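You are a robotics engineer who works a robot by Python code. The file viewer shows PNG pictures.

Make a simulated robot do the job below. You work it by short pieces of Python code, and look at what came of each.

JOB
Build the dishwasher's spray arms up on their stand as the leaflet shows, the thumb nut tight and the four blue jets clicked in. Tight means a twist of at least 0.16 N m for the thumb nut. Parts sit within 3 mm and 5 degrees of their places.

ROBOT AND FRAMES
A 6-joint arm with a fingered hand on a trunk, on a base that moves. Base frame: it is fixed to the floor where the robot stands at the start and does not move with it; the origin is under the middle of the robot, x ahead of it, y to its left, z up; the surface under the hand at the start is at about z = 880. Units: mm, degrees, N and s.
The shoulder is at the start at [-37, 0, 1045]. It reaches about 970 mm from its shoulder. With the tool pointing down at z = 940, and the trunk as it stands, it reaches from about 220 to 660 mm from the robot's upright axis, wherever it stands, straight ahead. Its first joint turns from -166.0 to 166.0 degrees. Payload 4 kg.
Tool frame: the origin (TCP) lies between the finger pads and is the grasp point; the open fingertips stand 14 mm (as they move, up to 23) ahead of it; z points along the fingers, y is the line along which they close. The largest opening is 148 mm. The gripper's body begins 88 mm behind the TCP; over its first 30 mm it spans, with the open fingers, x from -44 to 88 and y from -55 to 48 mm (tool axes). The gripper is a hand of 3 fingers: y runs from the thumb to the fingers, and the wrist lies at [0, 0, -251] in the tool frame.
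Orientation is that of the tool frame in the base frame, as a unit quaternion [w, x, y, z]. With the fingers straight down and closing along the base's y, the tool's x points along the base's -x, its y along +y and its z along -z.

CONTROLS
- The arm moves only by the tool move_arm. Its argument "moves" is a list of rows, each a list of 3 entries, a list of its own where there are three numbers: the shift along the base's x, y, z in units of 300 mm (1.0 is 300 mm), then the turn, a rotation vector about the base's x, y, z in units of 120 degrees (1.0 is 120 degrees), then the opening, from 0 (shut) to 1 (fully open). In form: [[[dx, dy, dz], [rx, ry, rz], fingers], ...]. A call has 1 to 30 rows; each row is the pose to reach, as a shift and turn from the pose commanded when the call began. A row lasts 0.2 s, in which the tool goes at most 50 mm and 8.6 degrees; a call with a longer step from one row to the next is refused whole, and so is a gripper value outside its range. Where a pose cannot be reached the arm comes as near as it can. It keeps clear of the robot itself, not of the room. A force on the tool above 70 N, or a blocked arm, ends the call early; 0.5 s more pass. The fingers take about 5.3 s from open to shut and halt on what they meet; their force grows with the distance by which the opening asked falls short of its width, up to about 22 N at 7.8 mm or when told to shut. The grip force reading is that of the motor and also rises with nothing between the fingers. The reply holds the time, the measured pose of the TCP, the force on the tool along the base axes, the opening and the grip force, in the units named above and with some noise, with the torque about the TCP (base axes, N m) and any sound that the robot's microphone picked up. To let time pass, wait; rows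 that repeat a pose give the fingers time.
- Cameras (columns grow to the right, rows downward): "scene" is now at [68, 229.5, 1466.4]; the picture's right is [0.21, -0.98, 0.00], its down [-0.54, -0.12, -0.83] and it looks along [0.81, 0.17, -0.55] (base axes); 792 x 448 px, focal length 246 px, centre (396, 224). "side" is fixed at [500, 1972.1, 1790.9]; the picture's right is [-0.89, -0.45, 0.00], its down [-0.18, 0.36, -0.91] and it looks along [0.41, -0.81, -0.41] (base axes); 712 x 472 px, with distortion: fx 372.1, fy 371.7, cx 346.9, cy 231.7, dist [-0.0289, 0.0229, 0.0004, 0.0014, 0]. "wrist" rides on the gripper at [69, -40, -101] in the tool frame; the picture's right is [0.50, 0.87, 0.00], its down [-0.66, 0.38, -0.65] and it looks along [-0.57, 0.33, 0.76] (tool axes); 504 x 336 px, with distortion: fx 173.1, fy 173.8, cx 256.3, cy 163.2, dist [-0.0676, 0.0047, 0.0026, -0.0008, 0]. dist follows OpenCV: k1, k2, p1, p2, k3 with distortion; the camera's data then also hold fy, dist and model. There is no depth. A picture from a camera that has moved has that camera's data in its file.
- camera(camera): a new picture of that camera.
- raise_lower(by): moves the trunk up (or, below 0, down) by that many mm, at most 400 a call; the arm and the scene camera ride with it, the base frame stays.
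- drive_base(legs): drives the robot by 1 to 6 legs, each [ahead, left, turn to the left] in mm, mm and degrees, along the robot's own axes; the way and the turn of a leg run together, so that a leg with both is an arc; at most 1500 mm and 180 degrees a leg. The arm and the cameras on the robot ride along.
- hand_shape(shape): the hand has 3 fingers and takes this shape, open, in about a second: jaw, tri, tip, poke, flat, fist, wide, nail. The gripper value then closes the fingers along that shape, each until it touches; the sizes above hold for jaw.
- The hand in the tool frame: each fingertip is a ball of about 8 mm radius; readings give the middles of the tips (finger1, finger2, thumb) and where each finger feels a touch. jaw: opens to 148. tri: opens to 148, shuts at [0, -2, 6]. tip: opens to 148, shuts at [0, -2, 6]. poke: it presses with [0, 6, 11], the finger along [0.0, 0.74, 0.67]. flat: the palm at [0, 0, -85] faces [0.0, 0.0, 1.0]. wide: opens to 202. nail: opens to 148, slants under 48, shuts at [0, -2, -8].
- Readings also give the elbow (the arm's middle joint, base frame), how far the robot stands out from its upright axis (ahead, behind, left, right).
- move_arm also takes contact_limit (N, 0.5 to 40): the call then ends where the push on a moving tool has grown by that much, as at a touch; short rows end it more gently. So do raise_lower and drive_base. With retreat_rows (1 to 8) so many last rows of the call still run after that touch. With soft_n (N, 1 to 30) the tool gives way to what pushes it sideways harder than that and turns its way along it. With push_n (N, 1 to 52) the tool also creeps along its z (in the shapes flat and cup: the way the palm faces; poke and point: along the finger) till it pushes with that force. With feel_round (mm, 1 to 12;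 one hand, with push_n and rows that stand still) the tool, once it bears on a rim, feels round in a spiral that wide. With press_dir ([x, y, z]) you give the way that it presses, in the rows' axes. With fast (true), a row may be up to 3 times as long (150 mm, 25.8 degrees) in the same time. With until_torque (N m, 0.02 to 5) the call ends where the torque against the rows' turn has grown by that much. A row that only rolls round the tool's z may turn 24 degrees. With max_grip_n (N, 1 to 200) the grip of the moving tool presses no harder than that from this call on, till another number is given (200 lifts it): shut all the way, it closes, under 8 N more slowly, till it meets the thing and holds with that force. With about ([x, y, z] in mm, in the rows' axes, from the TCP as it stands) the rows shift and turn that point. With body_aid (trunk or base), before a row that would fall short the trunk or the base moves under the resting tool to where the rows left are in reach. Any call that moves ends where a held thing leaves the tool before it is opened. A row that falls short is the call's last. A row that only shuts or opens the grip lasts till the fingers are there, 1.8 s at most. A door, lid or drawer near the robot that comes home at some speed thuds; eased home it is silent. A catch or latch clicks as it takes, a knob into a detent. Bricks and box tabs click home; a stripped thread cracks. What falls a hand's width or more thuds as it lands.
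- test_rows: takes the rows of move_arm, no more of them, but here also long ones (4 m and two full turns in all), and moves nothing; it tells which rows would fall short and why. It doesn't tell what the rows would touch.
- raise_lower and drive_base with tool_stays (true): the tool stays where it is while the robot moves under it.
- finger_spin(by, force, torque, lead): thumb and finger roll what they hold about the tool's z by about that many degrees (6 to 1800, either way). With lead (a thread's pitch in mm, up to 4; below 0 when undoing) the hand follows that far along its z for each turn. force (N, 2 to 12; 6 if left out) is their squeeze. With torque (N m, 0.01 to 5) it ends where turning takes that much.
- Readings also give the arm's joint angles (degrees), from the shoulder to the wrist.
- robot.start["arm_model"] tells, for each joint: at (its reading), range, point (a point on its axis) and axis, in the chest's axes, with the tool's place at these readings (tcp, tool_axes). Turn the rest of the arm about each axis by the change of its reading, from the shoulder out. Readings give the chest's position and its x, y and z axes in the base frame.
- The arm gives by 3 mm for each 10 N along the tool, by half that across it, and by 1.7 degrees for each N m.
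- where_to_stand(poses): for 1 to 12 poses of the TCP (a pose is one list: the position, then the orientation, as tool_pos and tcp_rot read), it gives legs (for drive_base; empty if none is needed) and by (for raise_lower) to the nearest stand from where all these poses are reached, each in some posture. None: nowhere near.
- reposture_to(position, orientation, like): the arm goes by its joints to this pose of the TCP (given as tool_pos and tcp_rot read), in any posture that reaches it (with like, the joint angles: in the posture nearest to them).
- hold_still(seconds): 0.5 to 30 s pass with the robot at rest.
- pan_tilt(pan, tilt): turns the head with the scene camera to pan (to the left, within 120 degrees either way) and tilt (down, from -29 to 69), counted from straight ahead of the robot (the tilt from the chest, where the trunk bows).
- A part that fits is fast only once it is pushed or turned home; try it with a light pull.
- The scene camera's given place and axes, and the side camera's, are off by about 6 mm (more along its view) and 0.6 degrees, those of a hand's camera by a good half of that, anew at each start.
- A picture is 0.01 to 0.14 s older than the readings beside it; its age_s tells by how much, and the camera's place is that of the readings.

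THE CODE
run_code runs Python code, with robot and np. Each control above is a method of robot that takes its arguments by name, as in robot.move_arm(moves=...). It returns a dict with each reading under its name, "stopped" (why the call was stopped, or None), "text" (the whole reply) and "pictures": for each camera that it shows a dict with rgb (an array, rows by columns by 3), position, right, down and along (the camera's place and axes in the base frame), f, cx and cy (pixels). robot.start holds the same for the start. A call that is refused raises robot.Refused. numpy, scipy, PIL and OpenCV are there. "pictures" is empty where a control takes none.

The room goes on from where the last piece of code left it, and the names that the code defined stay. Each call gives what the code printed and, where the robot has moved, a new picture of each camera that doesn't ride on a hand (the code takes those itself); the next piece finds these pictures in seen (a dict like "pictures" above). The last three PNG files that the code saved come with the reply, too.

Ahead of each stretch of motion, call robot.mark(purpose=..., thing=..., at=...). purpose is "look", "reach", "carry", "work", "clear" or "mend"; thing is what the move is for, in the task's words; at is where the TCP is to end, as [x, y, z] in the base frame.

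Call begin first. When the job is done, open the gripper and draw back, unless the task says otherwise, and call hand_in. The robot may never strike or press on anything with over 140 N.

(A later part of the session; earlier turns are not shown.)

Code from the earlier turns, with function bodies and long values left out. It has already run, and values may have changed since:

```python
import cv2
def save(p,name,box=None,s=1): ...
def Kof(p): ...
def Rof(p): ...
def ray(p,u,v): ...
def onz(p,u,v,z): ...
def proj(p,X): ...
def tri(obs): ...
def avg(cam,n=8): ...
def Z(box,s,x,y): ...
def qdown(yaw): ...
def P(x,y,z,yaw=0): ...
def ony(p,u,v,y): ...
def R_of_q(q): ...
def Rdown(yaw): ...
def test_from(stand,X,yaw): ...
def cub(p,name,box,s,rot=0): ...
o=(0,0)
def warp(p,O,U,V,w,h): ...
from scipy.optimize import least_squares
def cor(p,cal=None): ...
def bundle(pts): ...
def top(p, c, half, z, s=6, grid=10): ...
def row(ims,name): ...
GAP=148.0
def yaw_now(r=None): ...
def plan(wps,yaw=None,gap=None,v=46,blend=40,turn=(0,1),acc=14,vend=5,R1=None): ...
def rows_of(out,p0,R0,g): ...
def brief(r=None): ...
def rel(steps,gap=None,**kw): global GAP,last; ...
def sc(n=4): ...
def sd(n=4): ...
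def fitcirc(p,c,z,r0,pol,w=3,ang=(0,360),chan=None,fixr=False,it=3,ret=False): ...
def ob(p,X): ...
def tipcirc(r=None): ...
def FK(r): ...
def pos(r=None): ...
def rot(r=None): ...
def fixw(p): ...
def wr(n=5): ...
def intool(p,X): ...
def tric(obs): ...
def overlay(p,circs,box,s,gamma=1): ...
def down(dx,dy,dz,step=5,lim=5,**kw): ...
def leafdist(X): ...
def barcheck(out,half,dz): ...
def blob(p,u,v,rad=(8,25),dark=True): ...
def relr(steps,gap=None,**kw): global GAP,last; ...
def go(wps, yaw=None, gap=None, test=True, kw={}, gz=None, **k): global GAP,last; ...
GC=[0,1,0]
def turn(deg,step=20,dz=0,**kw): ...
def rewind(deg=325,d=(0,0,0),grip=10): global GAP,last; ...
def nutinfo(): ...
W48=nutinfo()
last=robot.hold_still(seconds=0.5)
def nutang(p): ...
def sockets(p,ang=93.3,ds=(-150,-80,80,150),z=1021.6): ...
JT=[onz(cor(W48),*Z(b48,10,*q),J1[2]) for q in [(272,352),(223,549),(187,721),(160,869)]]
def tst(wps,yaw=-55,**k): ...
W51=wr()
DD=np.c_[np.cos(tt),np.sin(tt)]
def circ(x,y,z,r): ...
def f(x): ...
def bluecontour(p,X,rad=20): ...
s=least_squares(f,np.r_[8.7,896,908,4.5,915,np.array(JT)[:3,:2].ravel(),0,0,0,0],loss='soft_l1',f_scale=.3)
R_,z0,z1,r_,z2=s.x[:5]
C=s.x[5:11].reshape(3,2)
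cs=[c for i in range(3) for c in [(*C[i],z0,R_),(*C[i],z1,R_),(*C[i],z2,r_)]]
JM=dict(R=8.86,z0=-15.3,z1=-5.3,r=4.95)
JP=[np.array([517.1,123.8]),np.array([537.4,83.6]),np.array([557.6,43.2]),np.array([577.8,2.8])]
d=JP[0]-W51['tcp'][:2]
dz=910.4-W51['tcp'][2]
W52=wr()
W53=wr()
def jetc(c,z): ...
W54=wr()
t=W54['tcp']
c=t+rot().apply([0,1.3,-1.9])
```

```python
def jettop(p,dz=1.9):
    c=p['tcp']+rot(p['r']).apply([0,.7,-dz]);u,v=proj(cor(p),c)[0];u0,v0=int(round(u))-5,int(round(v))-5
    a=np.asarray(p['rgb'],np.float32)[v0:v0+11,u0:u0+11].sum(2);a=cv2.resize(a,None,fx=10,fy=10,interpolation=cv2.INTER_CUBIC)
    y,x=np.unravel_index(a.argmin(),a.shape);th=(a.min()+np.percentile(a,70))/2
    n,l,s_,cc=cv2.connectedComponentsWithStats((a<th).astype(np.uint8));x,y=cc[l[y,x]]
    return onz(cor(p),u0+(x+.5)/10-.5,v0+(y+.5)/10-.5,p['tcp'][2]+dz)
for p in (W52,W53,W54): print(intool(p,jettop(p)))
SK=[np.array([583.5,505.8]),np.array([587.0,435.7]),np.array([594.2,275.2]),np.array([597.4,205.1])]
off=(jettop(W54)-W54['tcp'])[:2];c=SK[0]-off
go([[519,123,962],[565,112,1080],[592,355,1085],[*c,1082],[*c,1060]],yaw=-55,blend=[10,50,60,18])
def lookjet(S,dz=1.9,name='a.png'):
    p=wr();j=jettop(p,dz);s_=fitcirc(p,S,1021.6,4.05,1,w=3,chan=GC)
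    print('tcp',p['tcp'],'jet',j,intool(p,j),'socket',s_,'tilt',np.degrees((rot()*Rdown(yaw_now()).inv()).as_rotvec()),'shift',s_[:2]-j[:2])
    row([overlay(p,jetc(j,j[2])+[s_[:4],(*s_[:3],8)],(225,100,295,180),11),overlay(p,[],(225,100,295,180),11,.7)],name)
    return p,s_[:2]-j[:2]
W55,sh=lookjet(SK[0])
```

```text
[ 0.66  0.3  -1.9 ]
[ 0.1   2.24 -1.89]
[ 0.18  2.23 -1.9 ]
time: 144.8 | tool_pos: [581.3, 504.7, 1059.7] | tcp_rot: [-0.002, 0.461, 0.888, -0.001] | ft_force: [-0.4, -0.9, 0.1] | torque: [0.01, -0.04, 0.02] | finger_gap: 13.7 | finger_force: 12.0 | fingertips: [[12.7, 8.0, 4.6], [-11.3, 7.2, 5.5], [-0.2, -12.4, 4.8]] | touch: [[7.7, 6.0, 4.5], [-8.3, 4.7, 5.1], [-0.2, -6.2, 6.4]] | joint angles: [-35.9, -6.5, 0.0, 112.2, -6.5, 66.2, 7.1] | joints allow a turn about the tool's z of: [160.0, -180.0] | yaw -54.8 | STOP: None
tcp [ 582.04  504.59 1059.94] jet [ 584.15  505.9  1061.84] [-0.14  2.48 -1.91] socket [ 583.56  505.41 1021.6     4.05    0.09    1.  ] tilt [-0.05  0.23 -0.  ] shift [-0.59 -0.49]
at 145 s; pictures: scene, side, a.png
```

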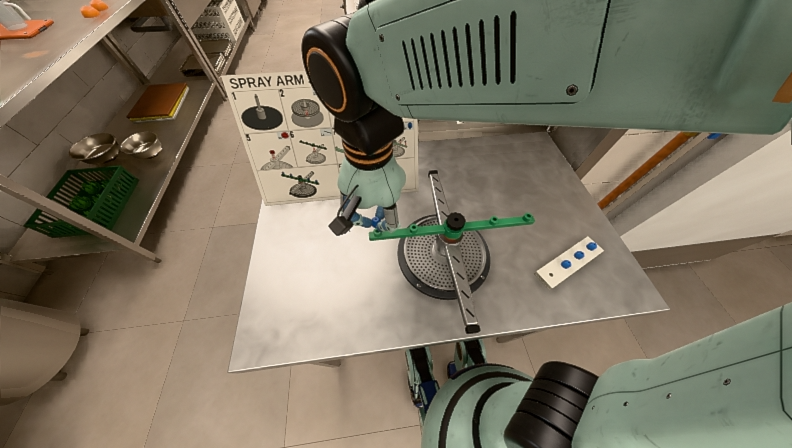

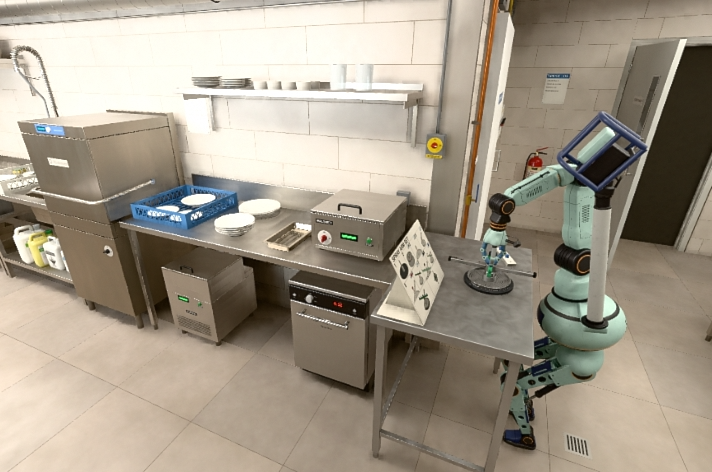

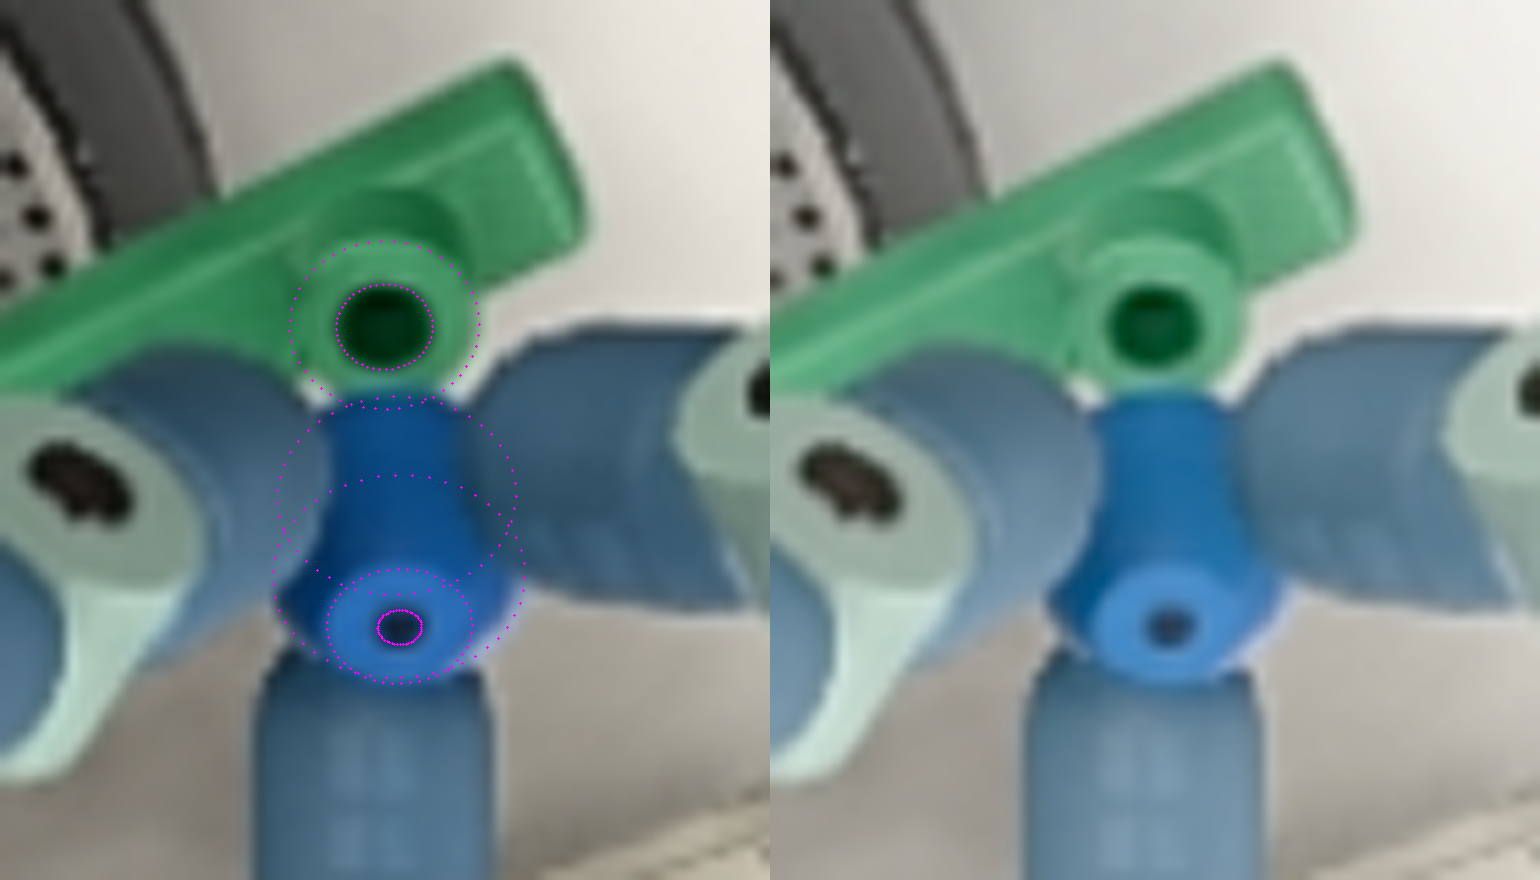

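```python
rel([[-.2,-.35,z] for z in (-5,-10,-13,-15.5,-18,-20,-22,-24,-25.5)],contact_limit=4)
def lookin(S,name='a.png'):
    p=wr();j=jettop(p);q=cor(p);d=j-q['position'];k=(S-q['position'][:2])@d[:2]/(d[:2]@d[:2]);X=q['position']+k*d
    print('tcp',p['tcp'],'jet in tool',intool(p,j),'top on the socket axis',X)
    row([overlay(p,jetc(S,X[2]),(215,100,305,180),9),overlay(p,[],(215,100,305,180),9,.7)],name);return p
SK[0]=np.array([583.56,505.5]);W56=lookin(SK[0])
```

```text
time: 147.0 | tool_pos: [582.1, 505.1, 1033.1] | tcp_rot: [-0.002, 0.46, 0.888, -0.001] | ft_force: [-0.1, -0.7, 0.1] | torque: [0.02, 0.01, 0.02] | finger_gap: 13.7 | finger_force: 12.1 | fingertips: [[12.7, 8.0, 4.6], [-11.3, 7.2, 5.5], [0.2, -12.0, 5.8]] | touch: [[7.4, 6.2, 4.7], [-8.3, 4.9, 4.8], [-0.2, -6.9, 6.3]] | joint angles: [-35.4, -5.2, 0.0, 115.3, -6.6, 61.8, 7.2] | joints allow a turn about the tool's z of: [160.0, -180.0] | yaw -54.9 | STOP: None
tcp [ 581.43  504.19 1033.62] jet in tool [-0.12  2.49 -1.91] top on the socket axis [ 583.57  505.51 1035.5 ]
at 147 s; pictures: scene, side, a.png
```

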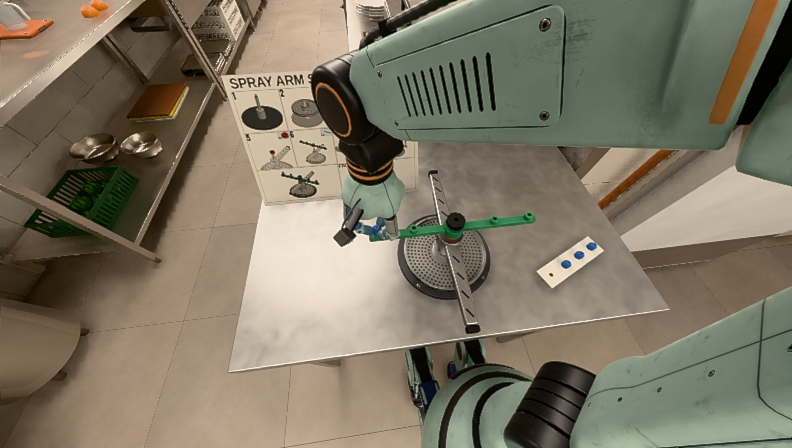

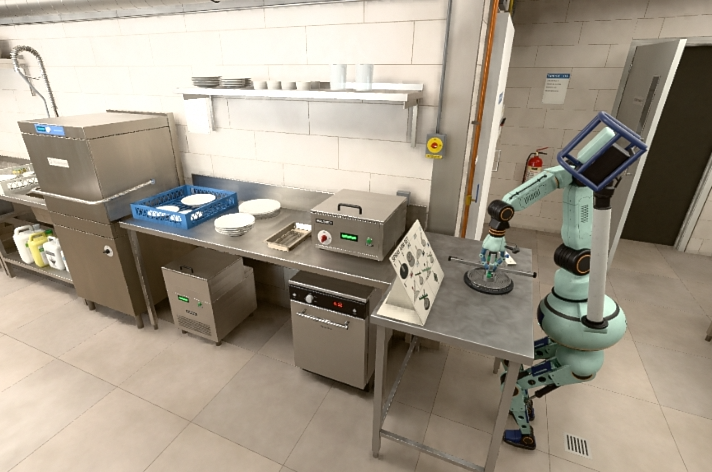

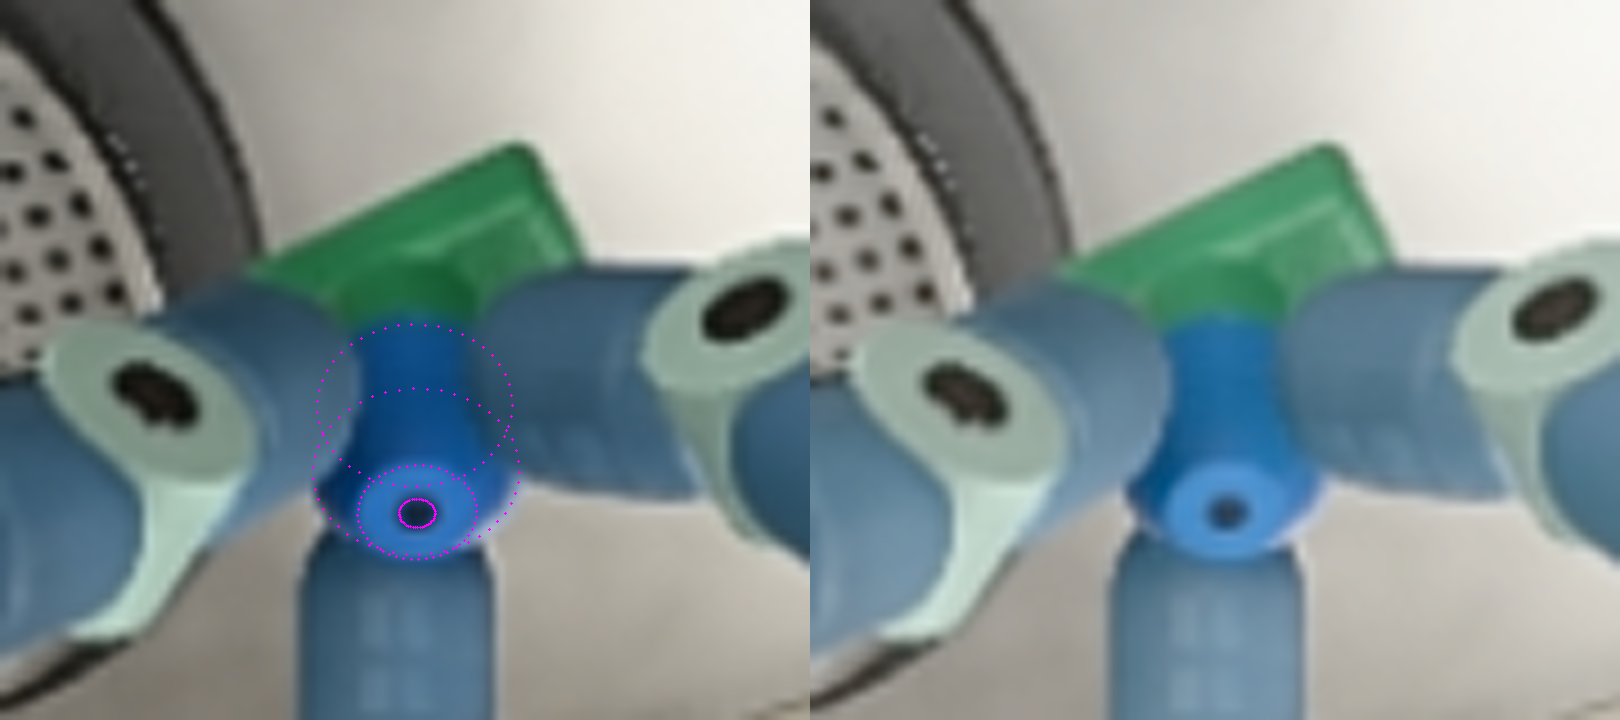

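```python
for z in (1000,):
    A=onz(cor(W55),*Z((225,100),11,514,60),z);q=cor(W56);d=ray(q,*Z((215,100),9,517,143));k=(A[:2]-q['position'][:2])@d[:2]/(d[:2]@d[:2]);print(A,q['position']+k*d)
sockets(W55,ds=(80,));sockets(W56,ds=(80,))
save(W56,'a.png',None,3);print(last['text'])
```

```text
[ 575.08  522.07 1000.  ] [574.76 520.78 995.68]
80 [ 587.32  433.07 1021.6     5.45    0.33    0.7 ] 77.6 92.83
80 [ 587.3   434.01 1021.6     5.93    0.23    0.51] 78.5 92.81
time: 147.0
tool_pos: [582.1, 505.1, 1033.1]
tcp_rot: [-0.002, 0.46, 0.888, -0.001]
ft_force: [-0.1, -0.7, 0.1]
torque: [0.02, 0.01, 0.02]
finger_gap: 13.7
finger_force: 12.1
shape: jaw
fingertips: [[12.7, 8.0, 4.6], [-11.3, 7.2, 5.5], [0.2, -12.0, 5.8]]
touch: [[7.4, 6.2, 4.7], [-8.3, 4.9, 4.8], [-0.2, -6.9, 6.3]]
joint angles: [-35.4, -5.2, 0.0, 115.3, -6.6, 61.8, 7.2]
elbow: [342.2, 288.1, 1418.1]
joints allow a turn about the tool's z of: [160.0, -180.0]
trunk travel left (down, up): [-197.0, 120.0]
robot x, y, heading: [305.7, 286.0, 4.4]
stands out: [346.0, 309.0, 343.0, 260.0]
chest position: [242.2, 280.6, 1051.5]
chest axes: [[0.981, 0.0725, -0.18], [-0.0737, 0.9973, 0.0], [0.1796, 0.0133, 0.9837]]
head pan, tilt: [-8.0, 58.0]
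at 147 s; pictures: a.png
```

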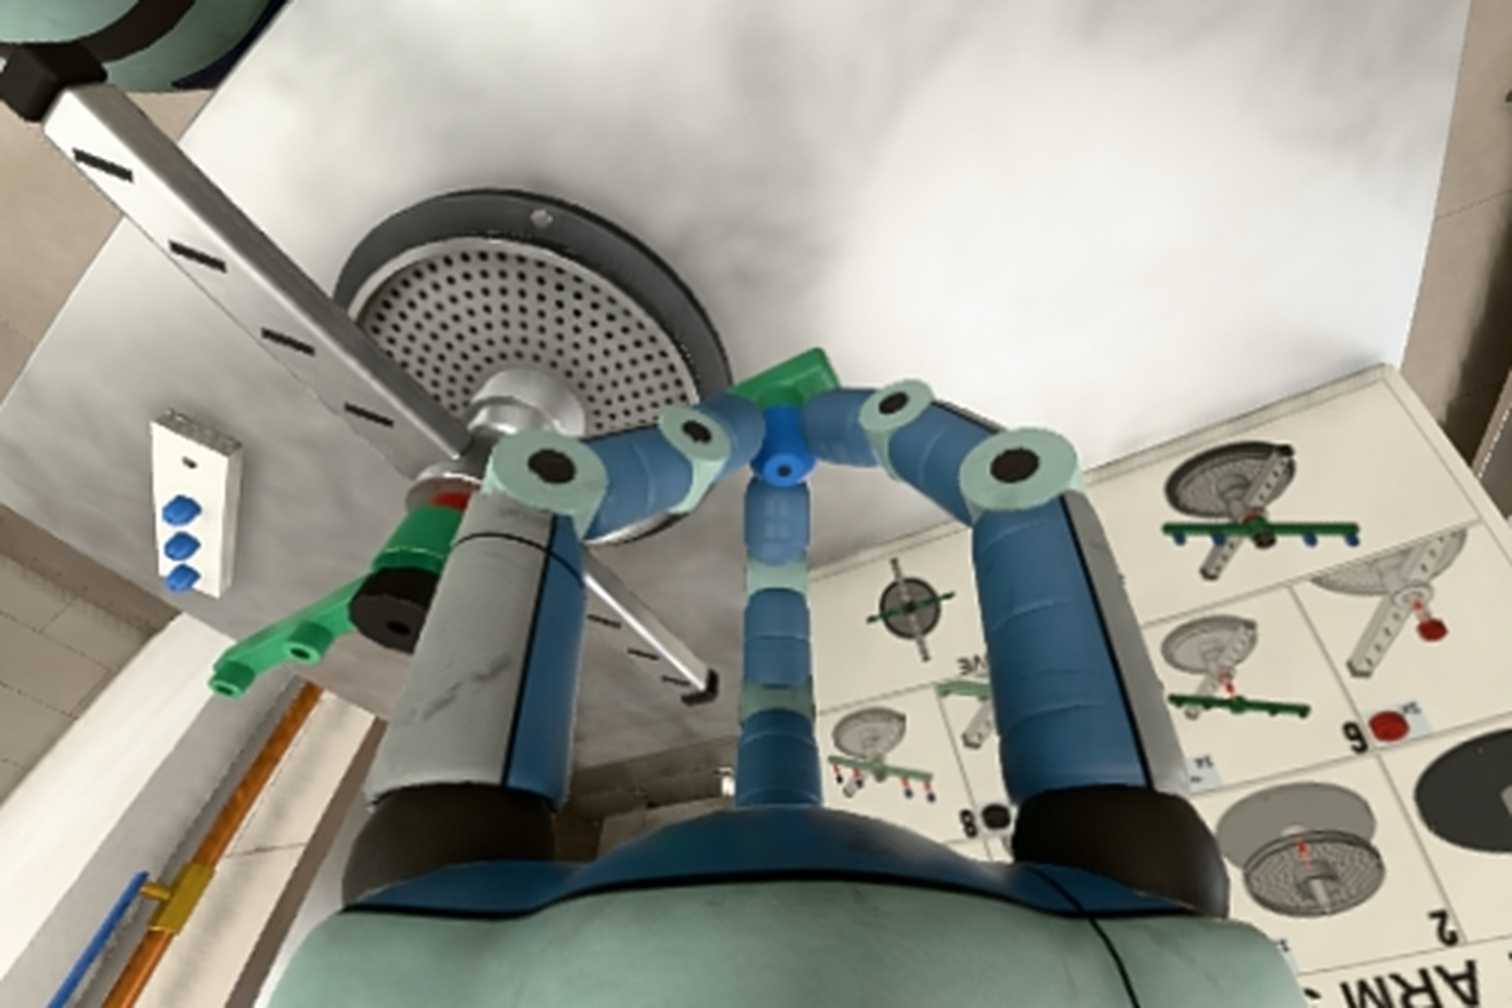

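```python
robot.mark(purpose='work',thing='first blue jet',at=[582,504,1029])
down(0,0,-9,lim=10,step=1)
W57=lookin(SK[0])
```

```text
time: 149.2 | tool_pos: [582.9, 505.5, 1027.3] | tcp_rot: [-0.001, 0.462, 0.887, 0.001] | ft_force: [-0.2, 1.1, 5.0] | torque: [-0.03, 0.0, 0.01] | finger_gap: 13.7 | finger_force: 11.4 | fingertips: [[12.7, 8.0, 4.6], [-11.3, 7.2, 5.5], [0.0, -11.9, 5.0]] | touch: [[7.9, 6.0, 4.4], [-8.1, 5.7, 4.8], [-0.4, -7.1, 6.0]] | joint angles: [-35.4, -4.7, 0.0, 115.9, -6.8, 60.7, 7.3] | joints allow a turn about the tool's z of: [160.0, -180.0] | heard: snap | yaw -54.8 | STOP: None
tcp [ 581.93  504.74 1026.99] jet in tool [-0.12  2.68 -1.91] top on the socket axis [ 583.9   506.32 1029.28]
at 149 s; pictures: scene, side, a.png
```

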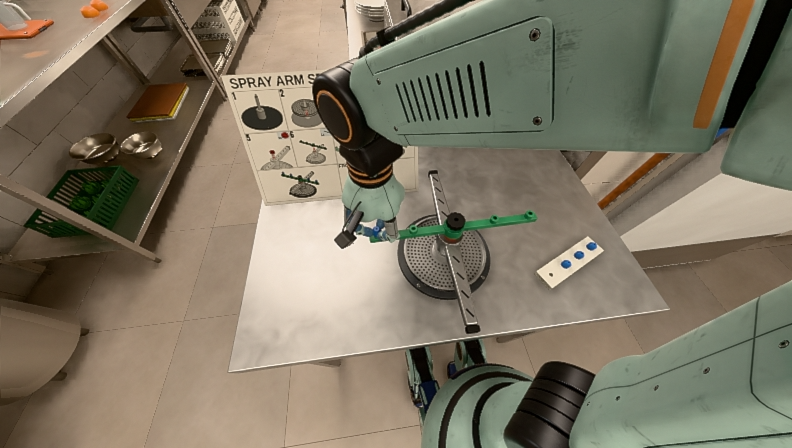

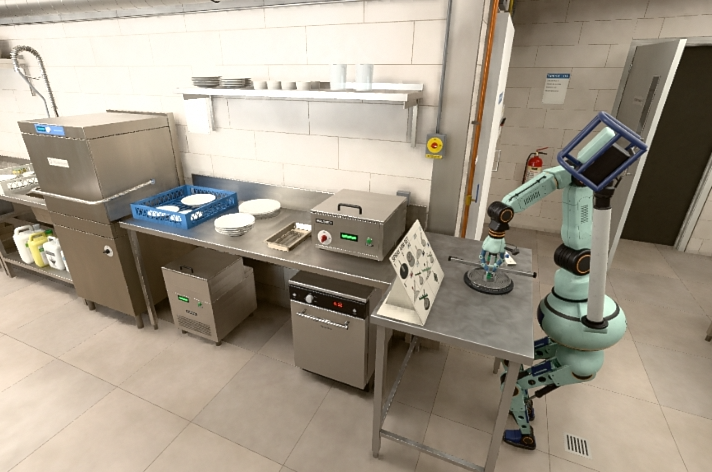

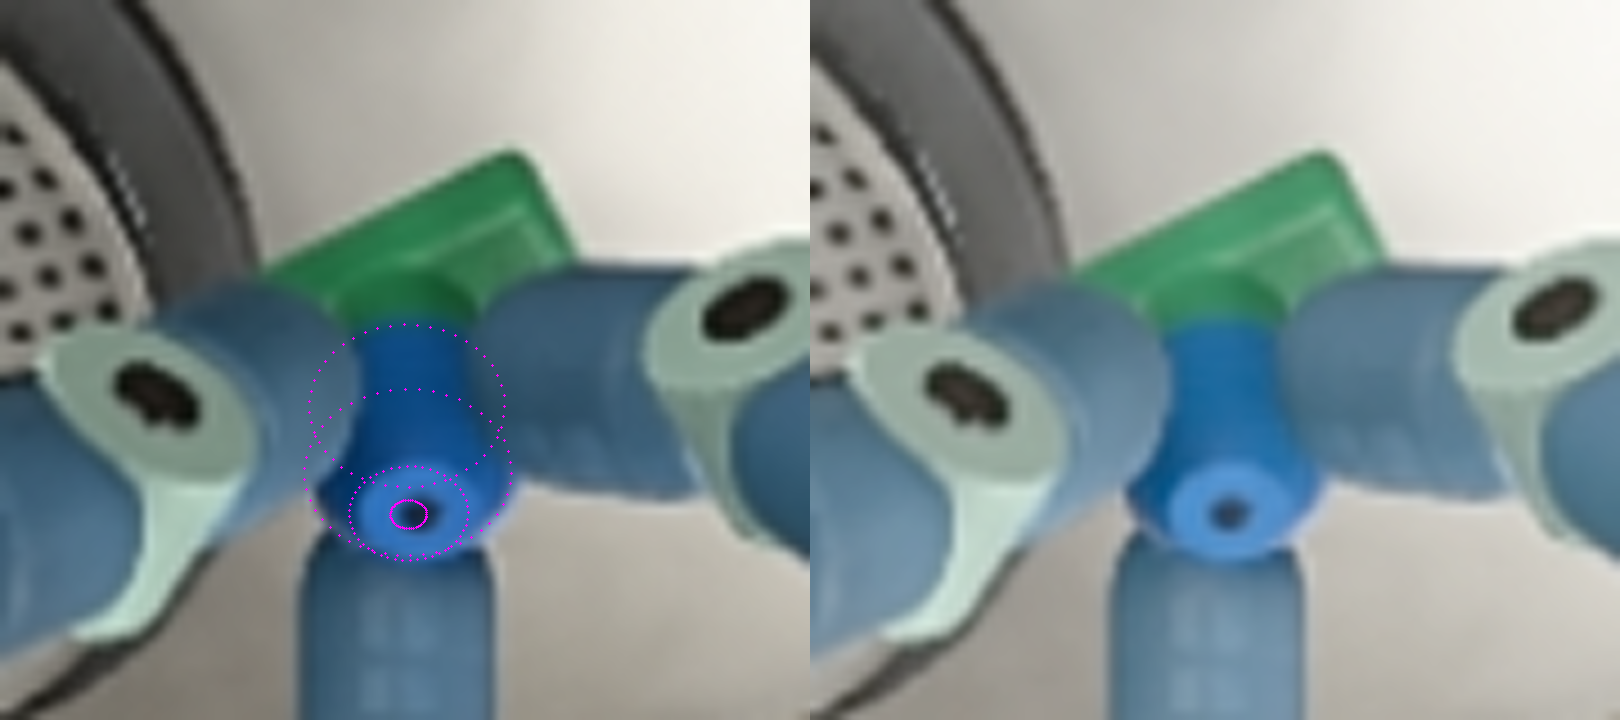

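```python
rel([[0,0,4],[0,0,9],[0,0,13]])
W58=lookin(SK[0],'b.png')
down(0,0,7,lim=1.5,step=1)
W59=lookin(SK[0])
```

```text
time: 150.1 | tool_pos: [582.2, 504.7, 1036.9] | tcp_rot: [-0.001, 0.46, 0.888, -0.001] | ft_force: [-0.9, -0.4, -0.4] | torque: [-0.02, 0.02, -0.02] | finger_gap: 13.2 | finger_force: 12.2 | fingertips: [[12.7, 8.0, 4.6], [-11.3, 7.2, 5.5], [0.1, -13.0, 5.5]] | touch: [[7.6, 6.1, 5.2], [-8.0, 4.5, 5.5], [0.7, -7.4, 6.8]] | joint angles: [-35.4, -5.5, 0.0, 114.9, -6.6, 62.4, 7.1] | joints allow a turn about the tool's z of: [160.0, -180.0] | yaw -54.8 | STOP: None
tcp [ 581.83  503.68 1037.91] jet in tool [-0.31  2.02 -1.91] top on the socket axis [ 583.25  504.76 1040.39]
time: 151.1 | tool_pos: [582.4, 504.8, 1037.2] | tcp_rot: [-0.002, 0.46, 0.888, 0.0] | ft_force: [-0.8, -0.5, 0.3] | torque: [0.03, -0.01, 0.04] | finger_gap: 13.1 | finger_force: 11.4 | fingertips: [[12.7, 8.0, 4.6], [-12.4, 7.5, 5.1], [0.1, -13.0, 5.5]] | touch: [[8.4, 6.0, 5.1], [-7.6, 5.0, 5.2], [-0.5, -6.6, 6.3]] | joint angles: [-35.4, -5.5, 0.0, 114.9, -6.6, 62.5, 7.1] | joints allow a turn about the tool's z of: [160.0, -180.0] | stopped in row 2: the force on the tool changed by as much as was asked; the commanded pose now lies on the row's line, as far along as the tool got | yaw -54.8 | STOP: stopped in row 2: the force on the tool changed by as much as was asked; the commanded pose now lies on the row's line, as far along as the tool got
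tcp [ 581.62  503.57 1037.98] jet in tool [-0.35  1.87 -1.91] top on the socket axis [ 583.11  504.47 1040.22]
at 151 s; pictures: scene, side, b.png, a.png
```

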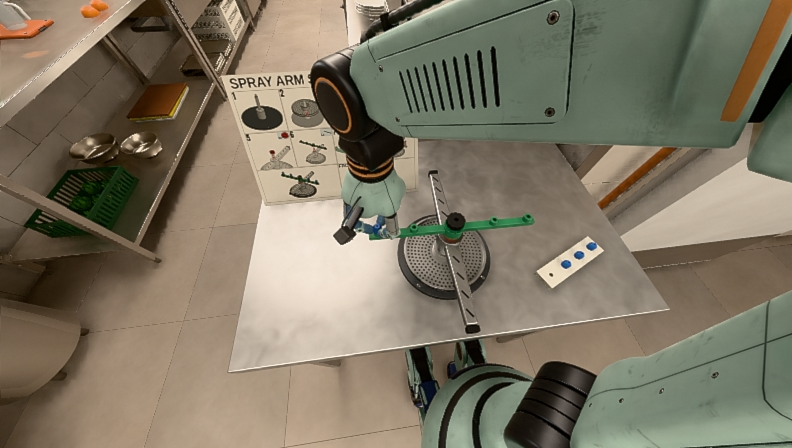

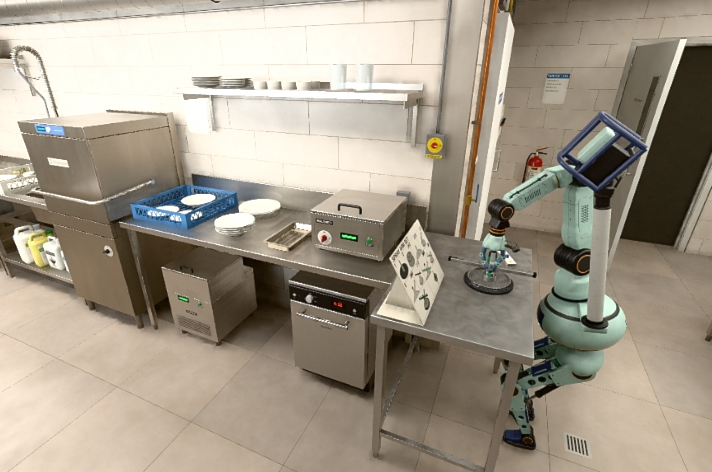

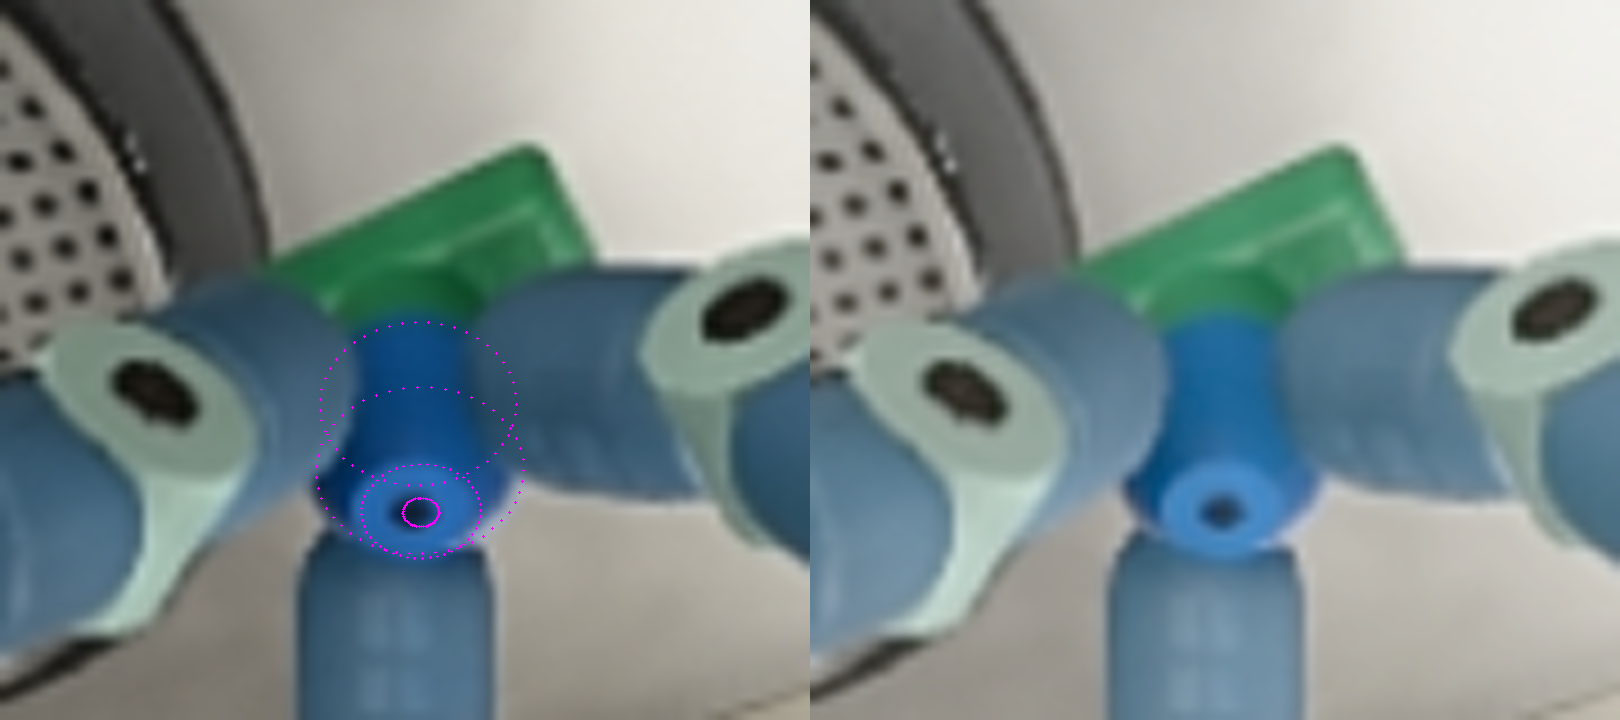

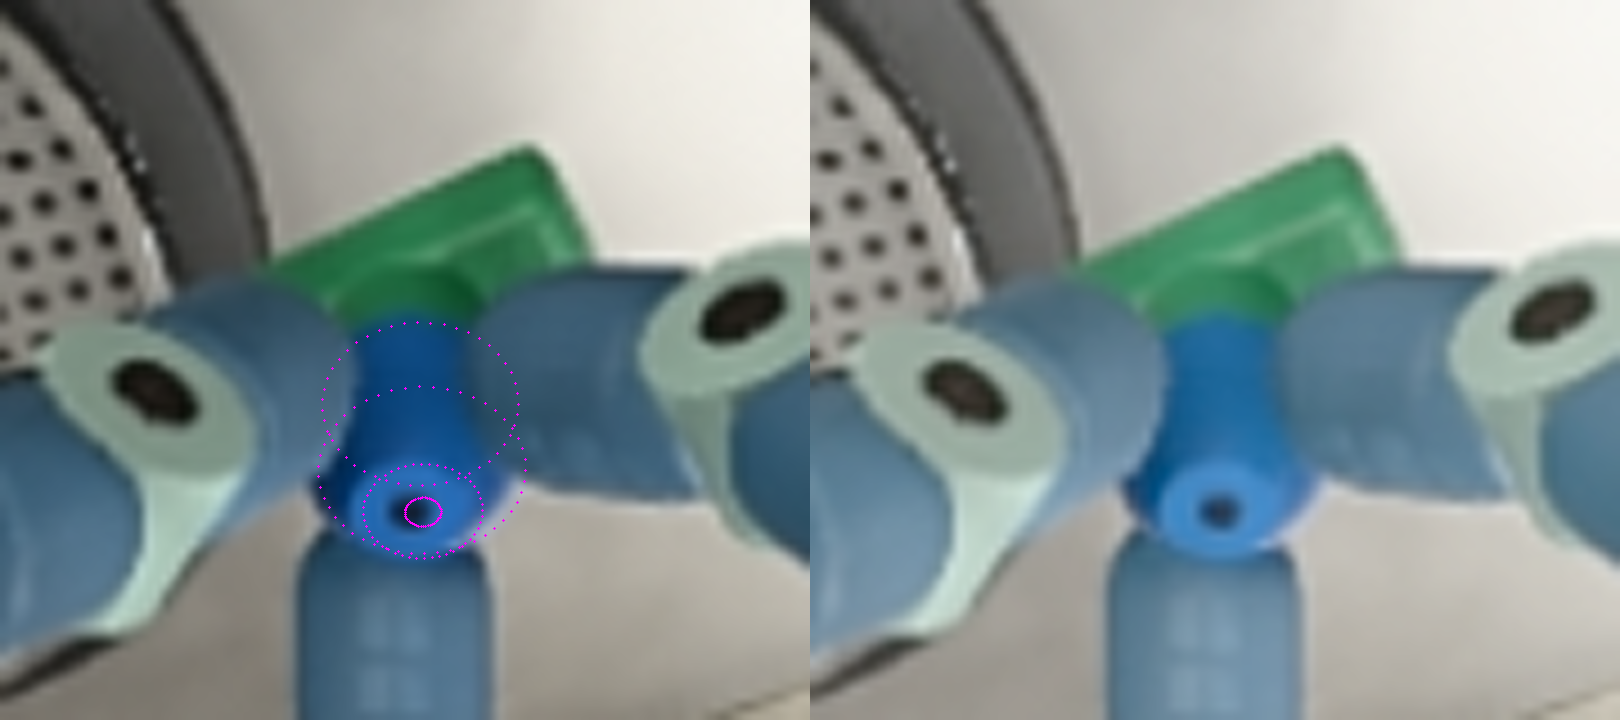

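```python
down(0,0,10,lim=2.5,step=1.7)
W60=lookin(SK[0])
```

```text
time: 152.2 | tool_pos: [582.3, 503.3, 1038.7] | tcp_rot: [0.003, 0.463, 0.886, 0.001] | ft_force: [0.8, -2.3, -0.7] | torque: [-0.01, 0.0, 0.03] | finger_gap: 12.4 | finger_force: 11.6 | fingertips: [[12.7, 8.0, 4.6], [-12.4, 7.5, 5.1], [0.1, -13.0, 5.5]] | touch: [[8.0, 5.6, 5.3], [-8.1, 4.8, 4.8], [0.3, -7.0, 6.0]] | joint angles: [-35.7, -5.7, 0.0, 114.9, -7.0, 62.4, 7.9] | joints allow a turn about the tool's z of: [160.0, -180.0] | stopped in row 3: the force on the tool changed by as much as was asked; the commanded pose now lies on the row's line, as far along as the tool got | yaw -55.2 | STOP: stopped in row 3: the force on the tool changed by as much as was asked; the commanded pose now lies on the row's line, as far along as the tool got
tcp [ 582.07  503.83 1039.27] jet in tool [-0.48  1.85 -1.89] top on the socket axis [ 583.24  504.76 1042.01]
at 152 s; pictures: scene, side, a.png
```

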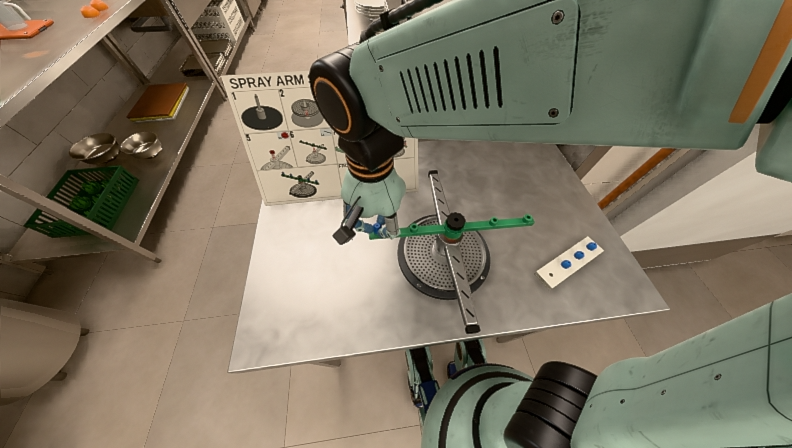

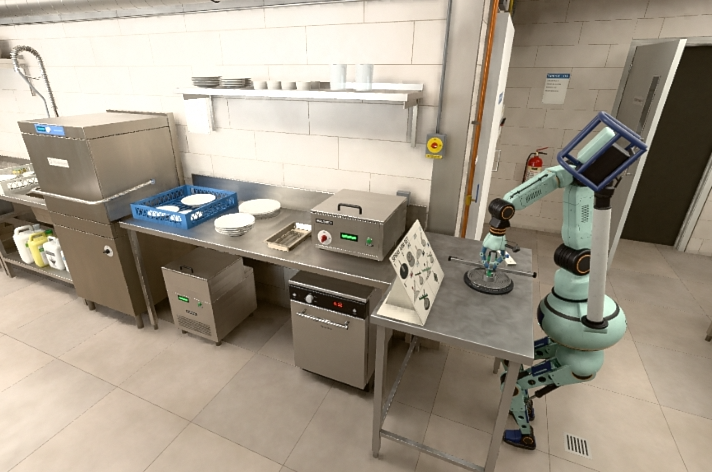

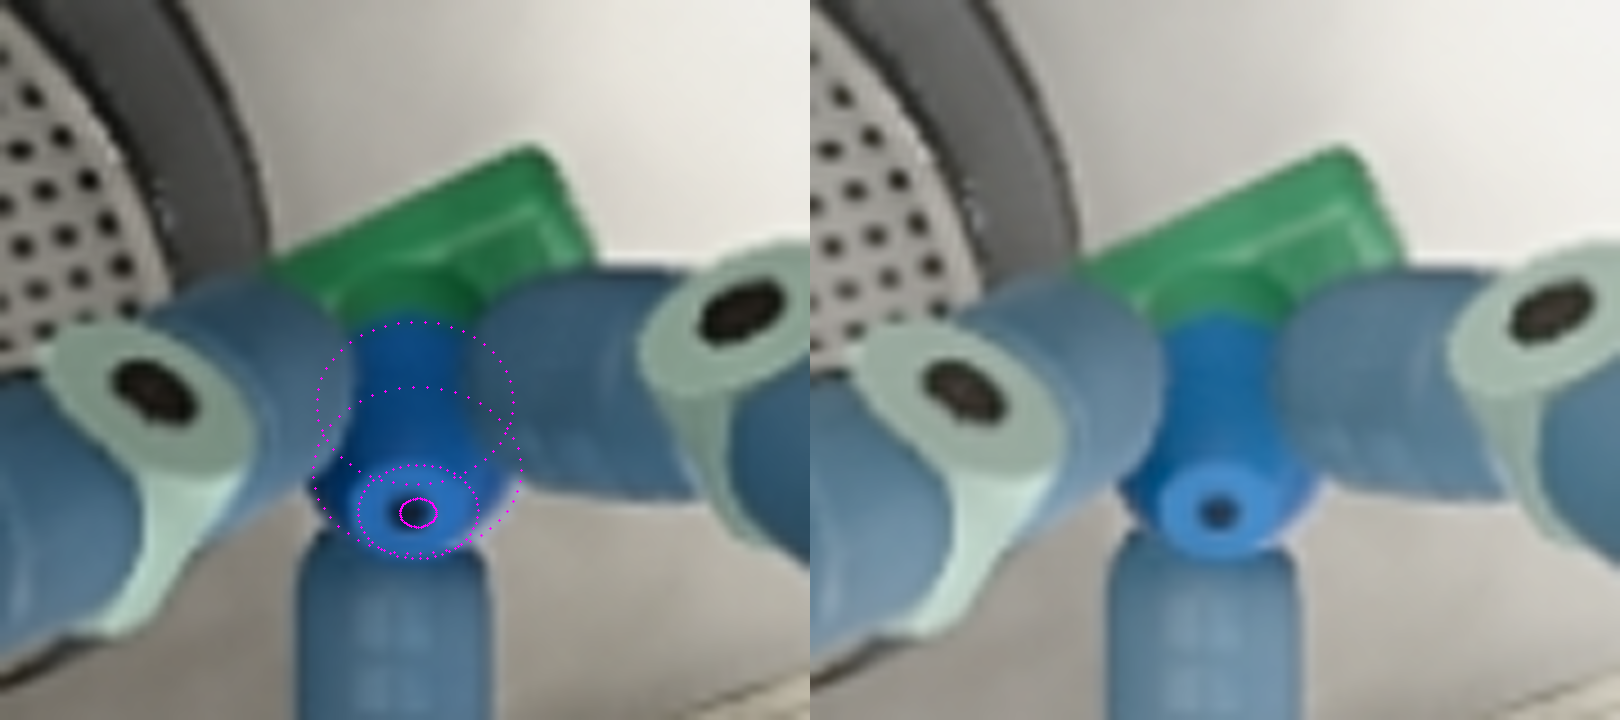

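```python
def release(dz,thing):
    global last,GAP
    p=pos();robot.mark(purpose='clear',thing=thing,at=[round(p[0]),round(p[1]),1070])
    GAP=28;last=robot.move_arm(moves=[[[0,0,dz/300],[0,0,0],0.],[[0,0,dz/300],[0,0,0],GAP/148]]);brief()
def findjet(c,name='a.png'):
    p=wr();q=cor(p);sup=(bluecontour(p,np.array([*c,905.]))@DD.T).max(0)
    g=lambda x:(proj(q,np.vstack([circ(*k) for k in jetc(x,913.3)]))@DD.T).max(0)-sup
    s=least_squares(g,c,loss='soft_l1',f_scale=.3);print('jet',s.x,np.abs(s.fun).mean(),'tcp',p['tcp'])
    row([overlay(p,jetc(s.x,913.3),(215,90,305,180),8)],name);return p,s.x
release(-3,'first blue jet')
W61=lookin(SK[0],'b.png')
robot.mark(purpose='reach',thing='second blue jet',at=[537,84,911])
p0=pos()
go([[*p0[:2],1078],[592,355,1078],[568,115,1070],[*JP[1],970],[*JP[1],936]],yaw=-55,blend=[18,60,50,16])
W62,c=findjet(JP[1])
```

```text
time: 153.5 | tool_pos: [581.7, 504.8, 1036.4] | tcp_rot: [0.003, 0.464, 0.886, 0.001] | ft_force: [0.2, 0.1, 1.0] | torque: [-0.01, -0.01, 0.02] | finger_gap: 29.5 | finger_force: 0.1 | fingertips: [[19.0, 11.2, 5.6], [-19.2, 11.0, 6.1], [0.0, -22.4, 6.3]] | joint angles: [-35.7, -5.4, 0.0, 115.1, -7.1, 61.9, 8.1] | joints allow a turn about the tool's z of: [160.0, -180.0] | yaw -55.3 | STOP: None
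tcp [ 582.47  504.78 1036.2 ] jet in tool [-0.03  1.06 -1.9 ] top on the socket axis [ 583.47  505.31 1037.94]
time: 157.1 | tool_pos: [534.4, 82.1, 935.0] | tcp_rot: [-0.003, 0.46, 0.888, 0.0] | ft_force: [0.4, -1.0, -0.2] | torque: [-0.02, 0.0, -0.01] | finger_gap: 29.7 | finger_force: 0.1 | fingertips: [[19.0, 11.2, 5.6], [-19.2, 11.0, 6.1], [0.0, -22.3, 4.9]] | joint angles: [45.0, -2.4, 0.0, 132.3, 10.7, 43.6, -83.3] | joints allow a turn about the tool's z of: [250.0, -90.0] | yaw -54.8 | STOP: None
jet [536.29  84.08] 0.11514041270763041 tcp [535.77  82.52 935.6 ]
at 157 s; pictures: scene, side, b.png, a.png
```

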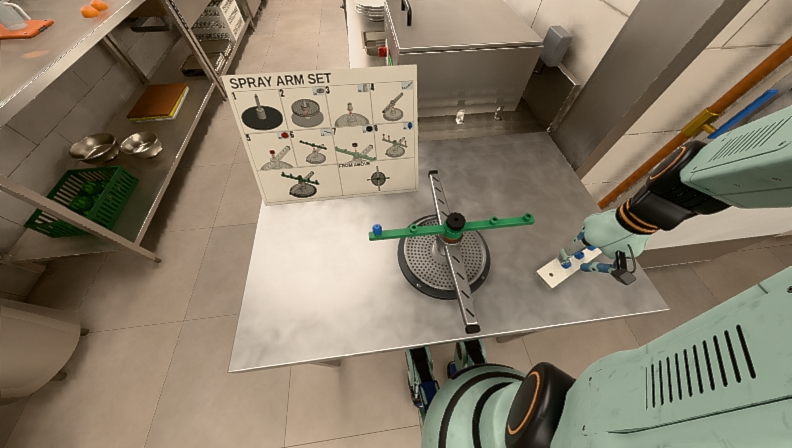

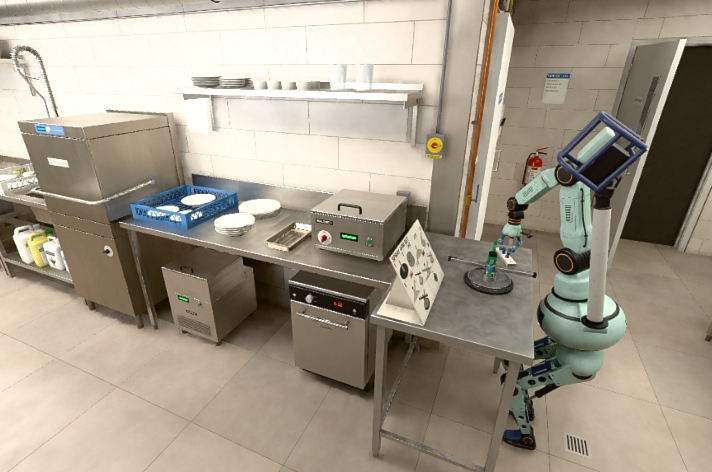

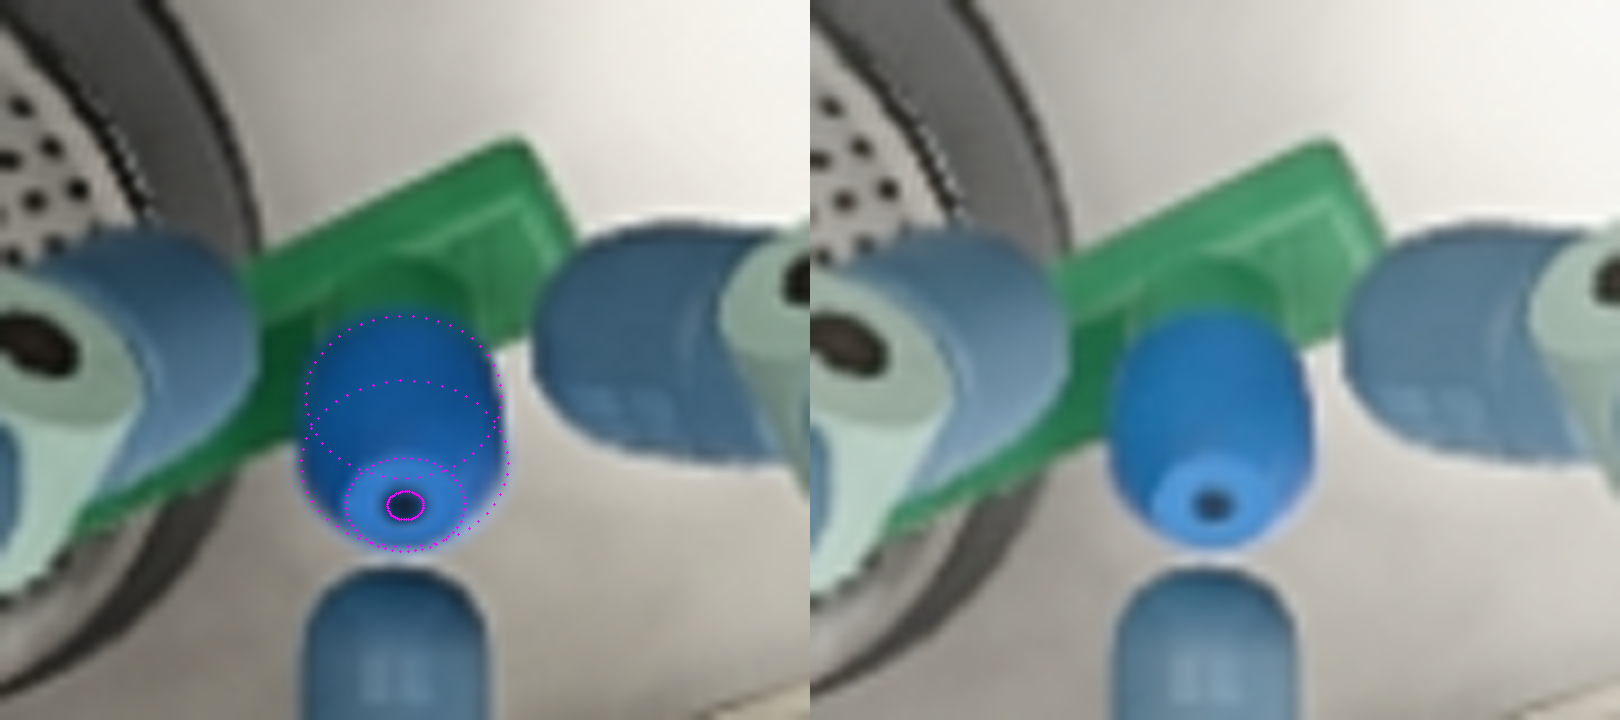

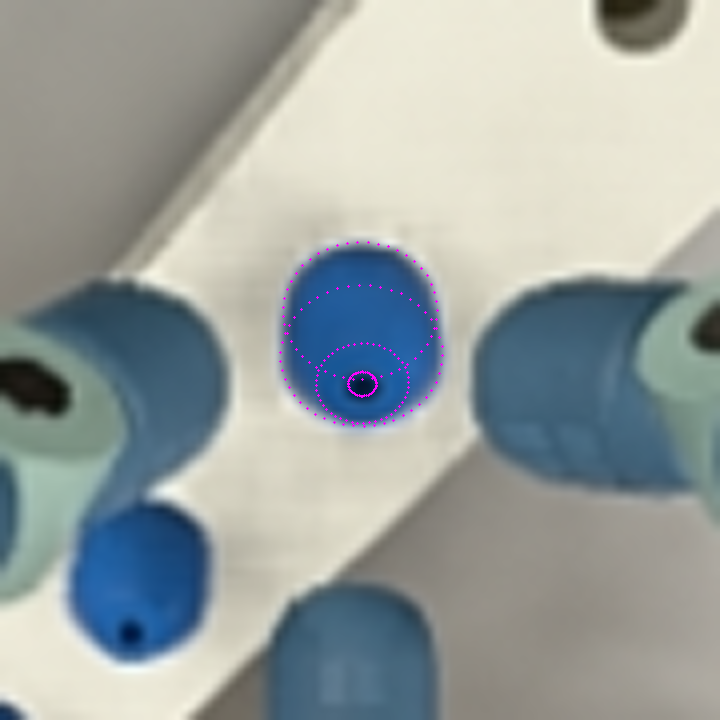

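```python
def pickjet(p,c):
    d=c-rot().apply([0.1,1.6,0])[:2]-p['tcp'][:2];dz=910.8-p['tcp'][2]
    rel([[*d,dz*k] for k in (.2,.4,.6,.78,.92,1)],gap=26,contact_limit=4)
    a=wr();rel([[0,0,0]],gap=0,max_grip_n=12);b=wr()
    dzj=913.3-0.5*(a['tcp'][2]+910.8)
    print('dz',dzj,intool(a,jettop(a,dzj)),intool(b,jettop(b,dzj)))
    row([overlay(x,jetc(jettop(x,dzj),x['tcp'][2]+dzj),(232,125,285,180),10) for x in (a,b)],'b.png')
    assert 11<last['finger_gap']<18 and last['finger_force']>5
    return dzj,(jettop(b,dzj)-b['tcp'])[:2]
dzj,off=pickjet(W62,c)
robot.mark(purpose='carry',thing='second blue jet',at=[586,435,1037])
p0=pos();c=SK[1]-off
go([[*p0[:2],965],[568,112,1082],[592,345,1084],[*c,1082],[*c,1060]],yaw=-55,blend=[25,50,40,12],acc=10)
W63,sh=lookjet(SK[1],dzj+.4)
```

```text
time: 158.8 | tool_pos: [536.7, 83.7, 909.9] | tcp_rot: [-0.003, 0.46, 0.888, 0.0] | ft_force: [0.9, 0.5, 0.5] | torque: [0.0, -0.01, -0.03] | finger_gap: 25.9 | finger_force: 0.1 | fingertips: [[18.3, 11.0, 5.9], [-17.9, 10.3, 6.1], [-0.9, -20.7, 5.0]] | joint angles: [44.2, 0.5, 0.0, 134.0, 11.6, 38.9, -83.8] | joints allow a turn about the tool's z of: [250.0, -90.0] | yaw -54.8 | STOP: None
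time: 160.1 | tool_pos: [536.6, 83.6, 909.9] | tcp_rot: [-0.003, 0.46, 0.888, 0.0] | ft_force: [0.9, -0.2, -0.1] | mean force: [0.29, 0.0, 0.21] | torque: [-0.04, 0.05, -0.02] | finger_gap: 14.8 | finger_force: 12.1 | fingertips: [[12.0, 7.6, 4.9], [-11.4, 7.0, 5.3], [-0.3, -13.8, 4.9]] | touch: [[8.9, 5.1, 4.0], [-6.6, 5.3, 5.6], [-0.1, -8.1, 4.8]] | joint angles: [44.2, 0.5, 0.0, 134.0, 11.6, 38.9, -83.8] | joints allow a turn about the tool's z of: [250.0, -90.0] | yaw -54.8 | STOP: None
dz 2.4554435699550368 [ 0.15  0.81 -2.46] [ 0.28  0.7  -2.45]
time: 163.7 | tool_pos: [585.9, 434.1, 1060.5] | tcp_rot: [0.0, 0.46, 0.888, -0.001] | ft_force: [0.1, 0.4, 0.3] | torque: [-0.01, 0.05, 0.01] | finger_gap: 14.8 | finger_force: 12.2 | fingertips: [[12.0, 7.6, 4.9], [-11.4, 7.0, 5.3], [-0.3, -13.8, 4.9]] | touch: [[8.2, 4.9, 5.1], [-6.7, 5.5, 4.7], [-0.2, -7.9, 5.4]] | joint angles: [-25.3, -12.2, 0.0, 117.4, -4.8, 65.6, -4.0] | joints allow a turn about the tool's z of: [170.0, -160.0] | yaw -54.8 | STOP: None
tcp [ 586.34  435.05 1060.9 ] jet [ 586.46  435.81 1063.75] [ 0.56  0.52 -2.86] socket [ 587.4   435.64 1021.6     4.03    0.09    1.  ] tilt [-0.03  0.13 -0.  ] shift [ 0.95 -0.17]
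at 164 s; pictures: scene, side, b.png, a.png
```

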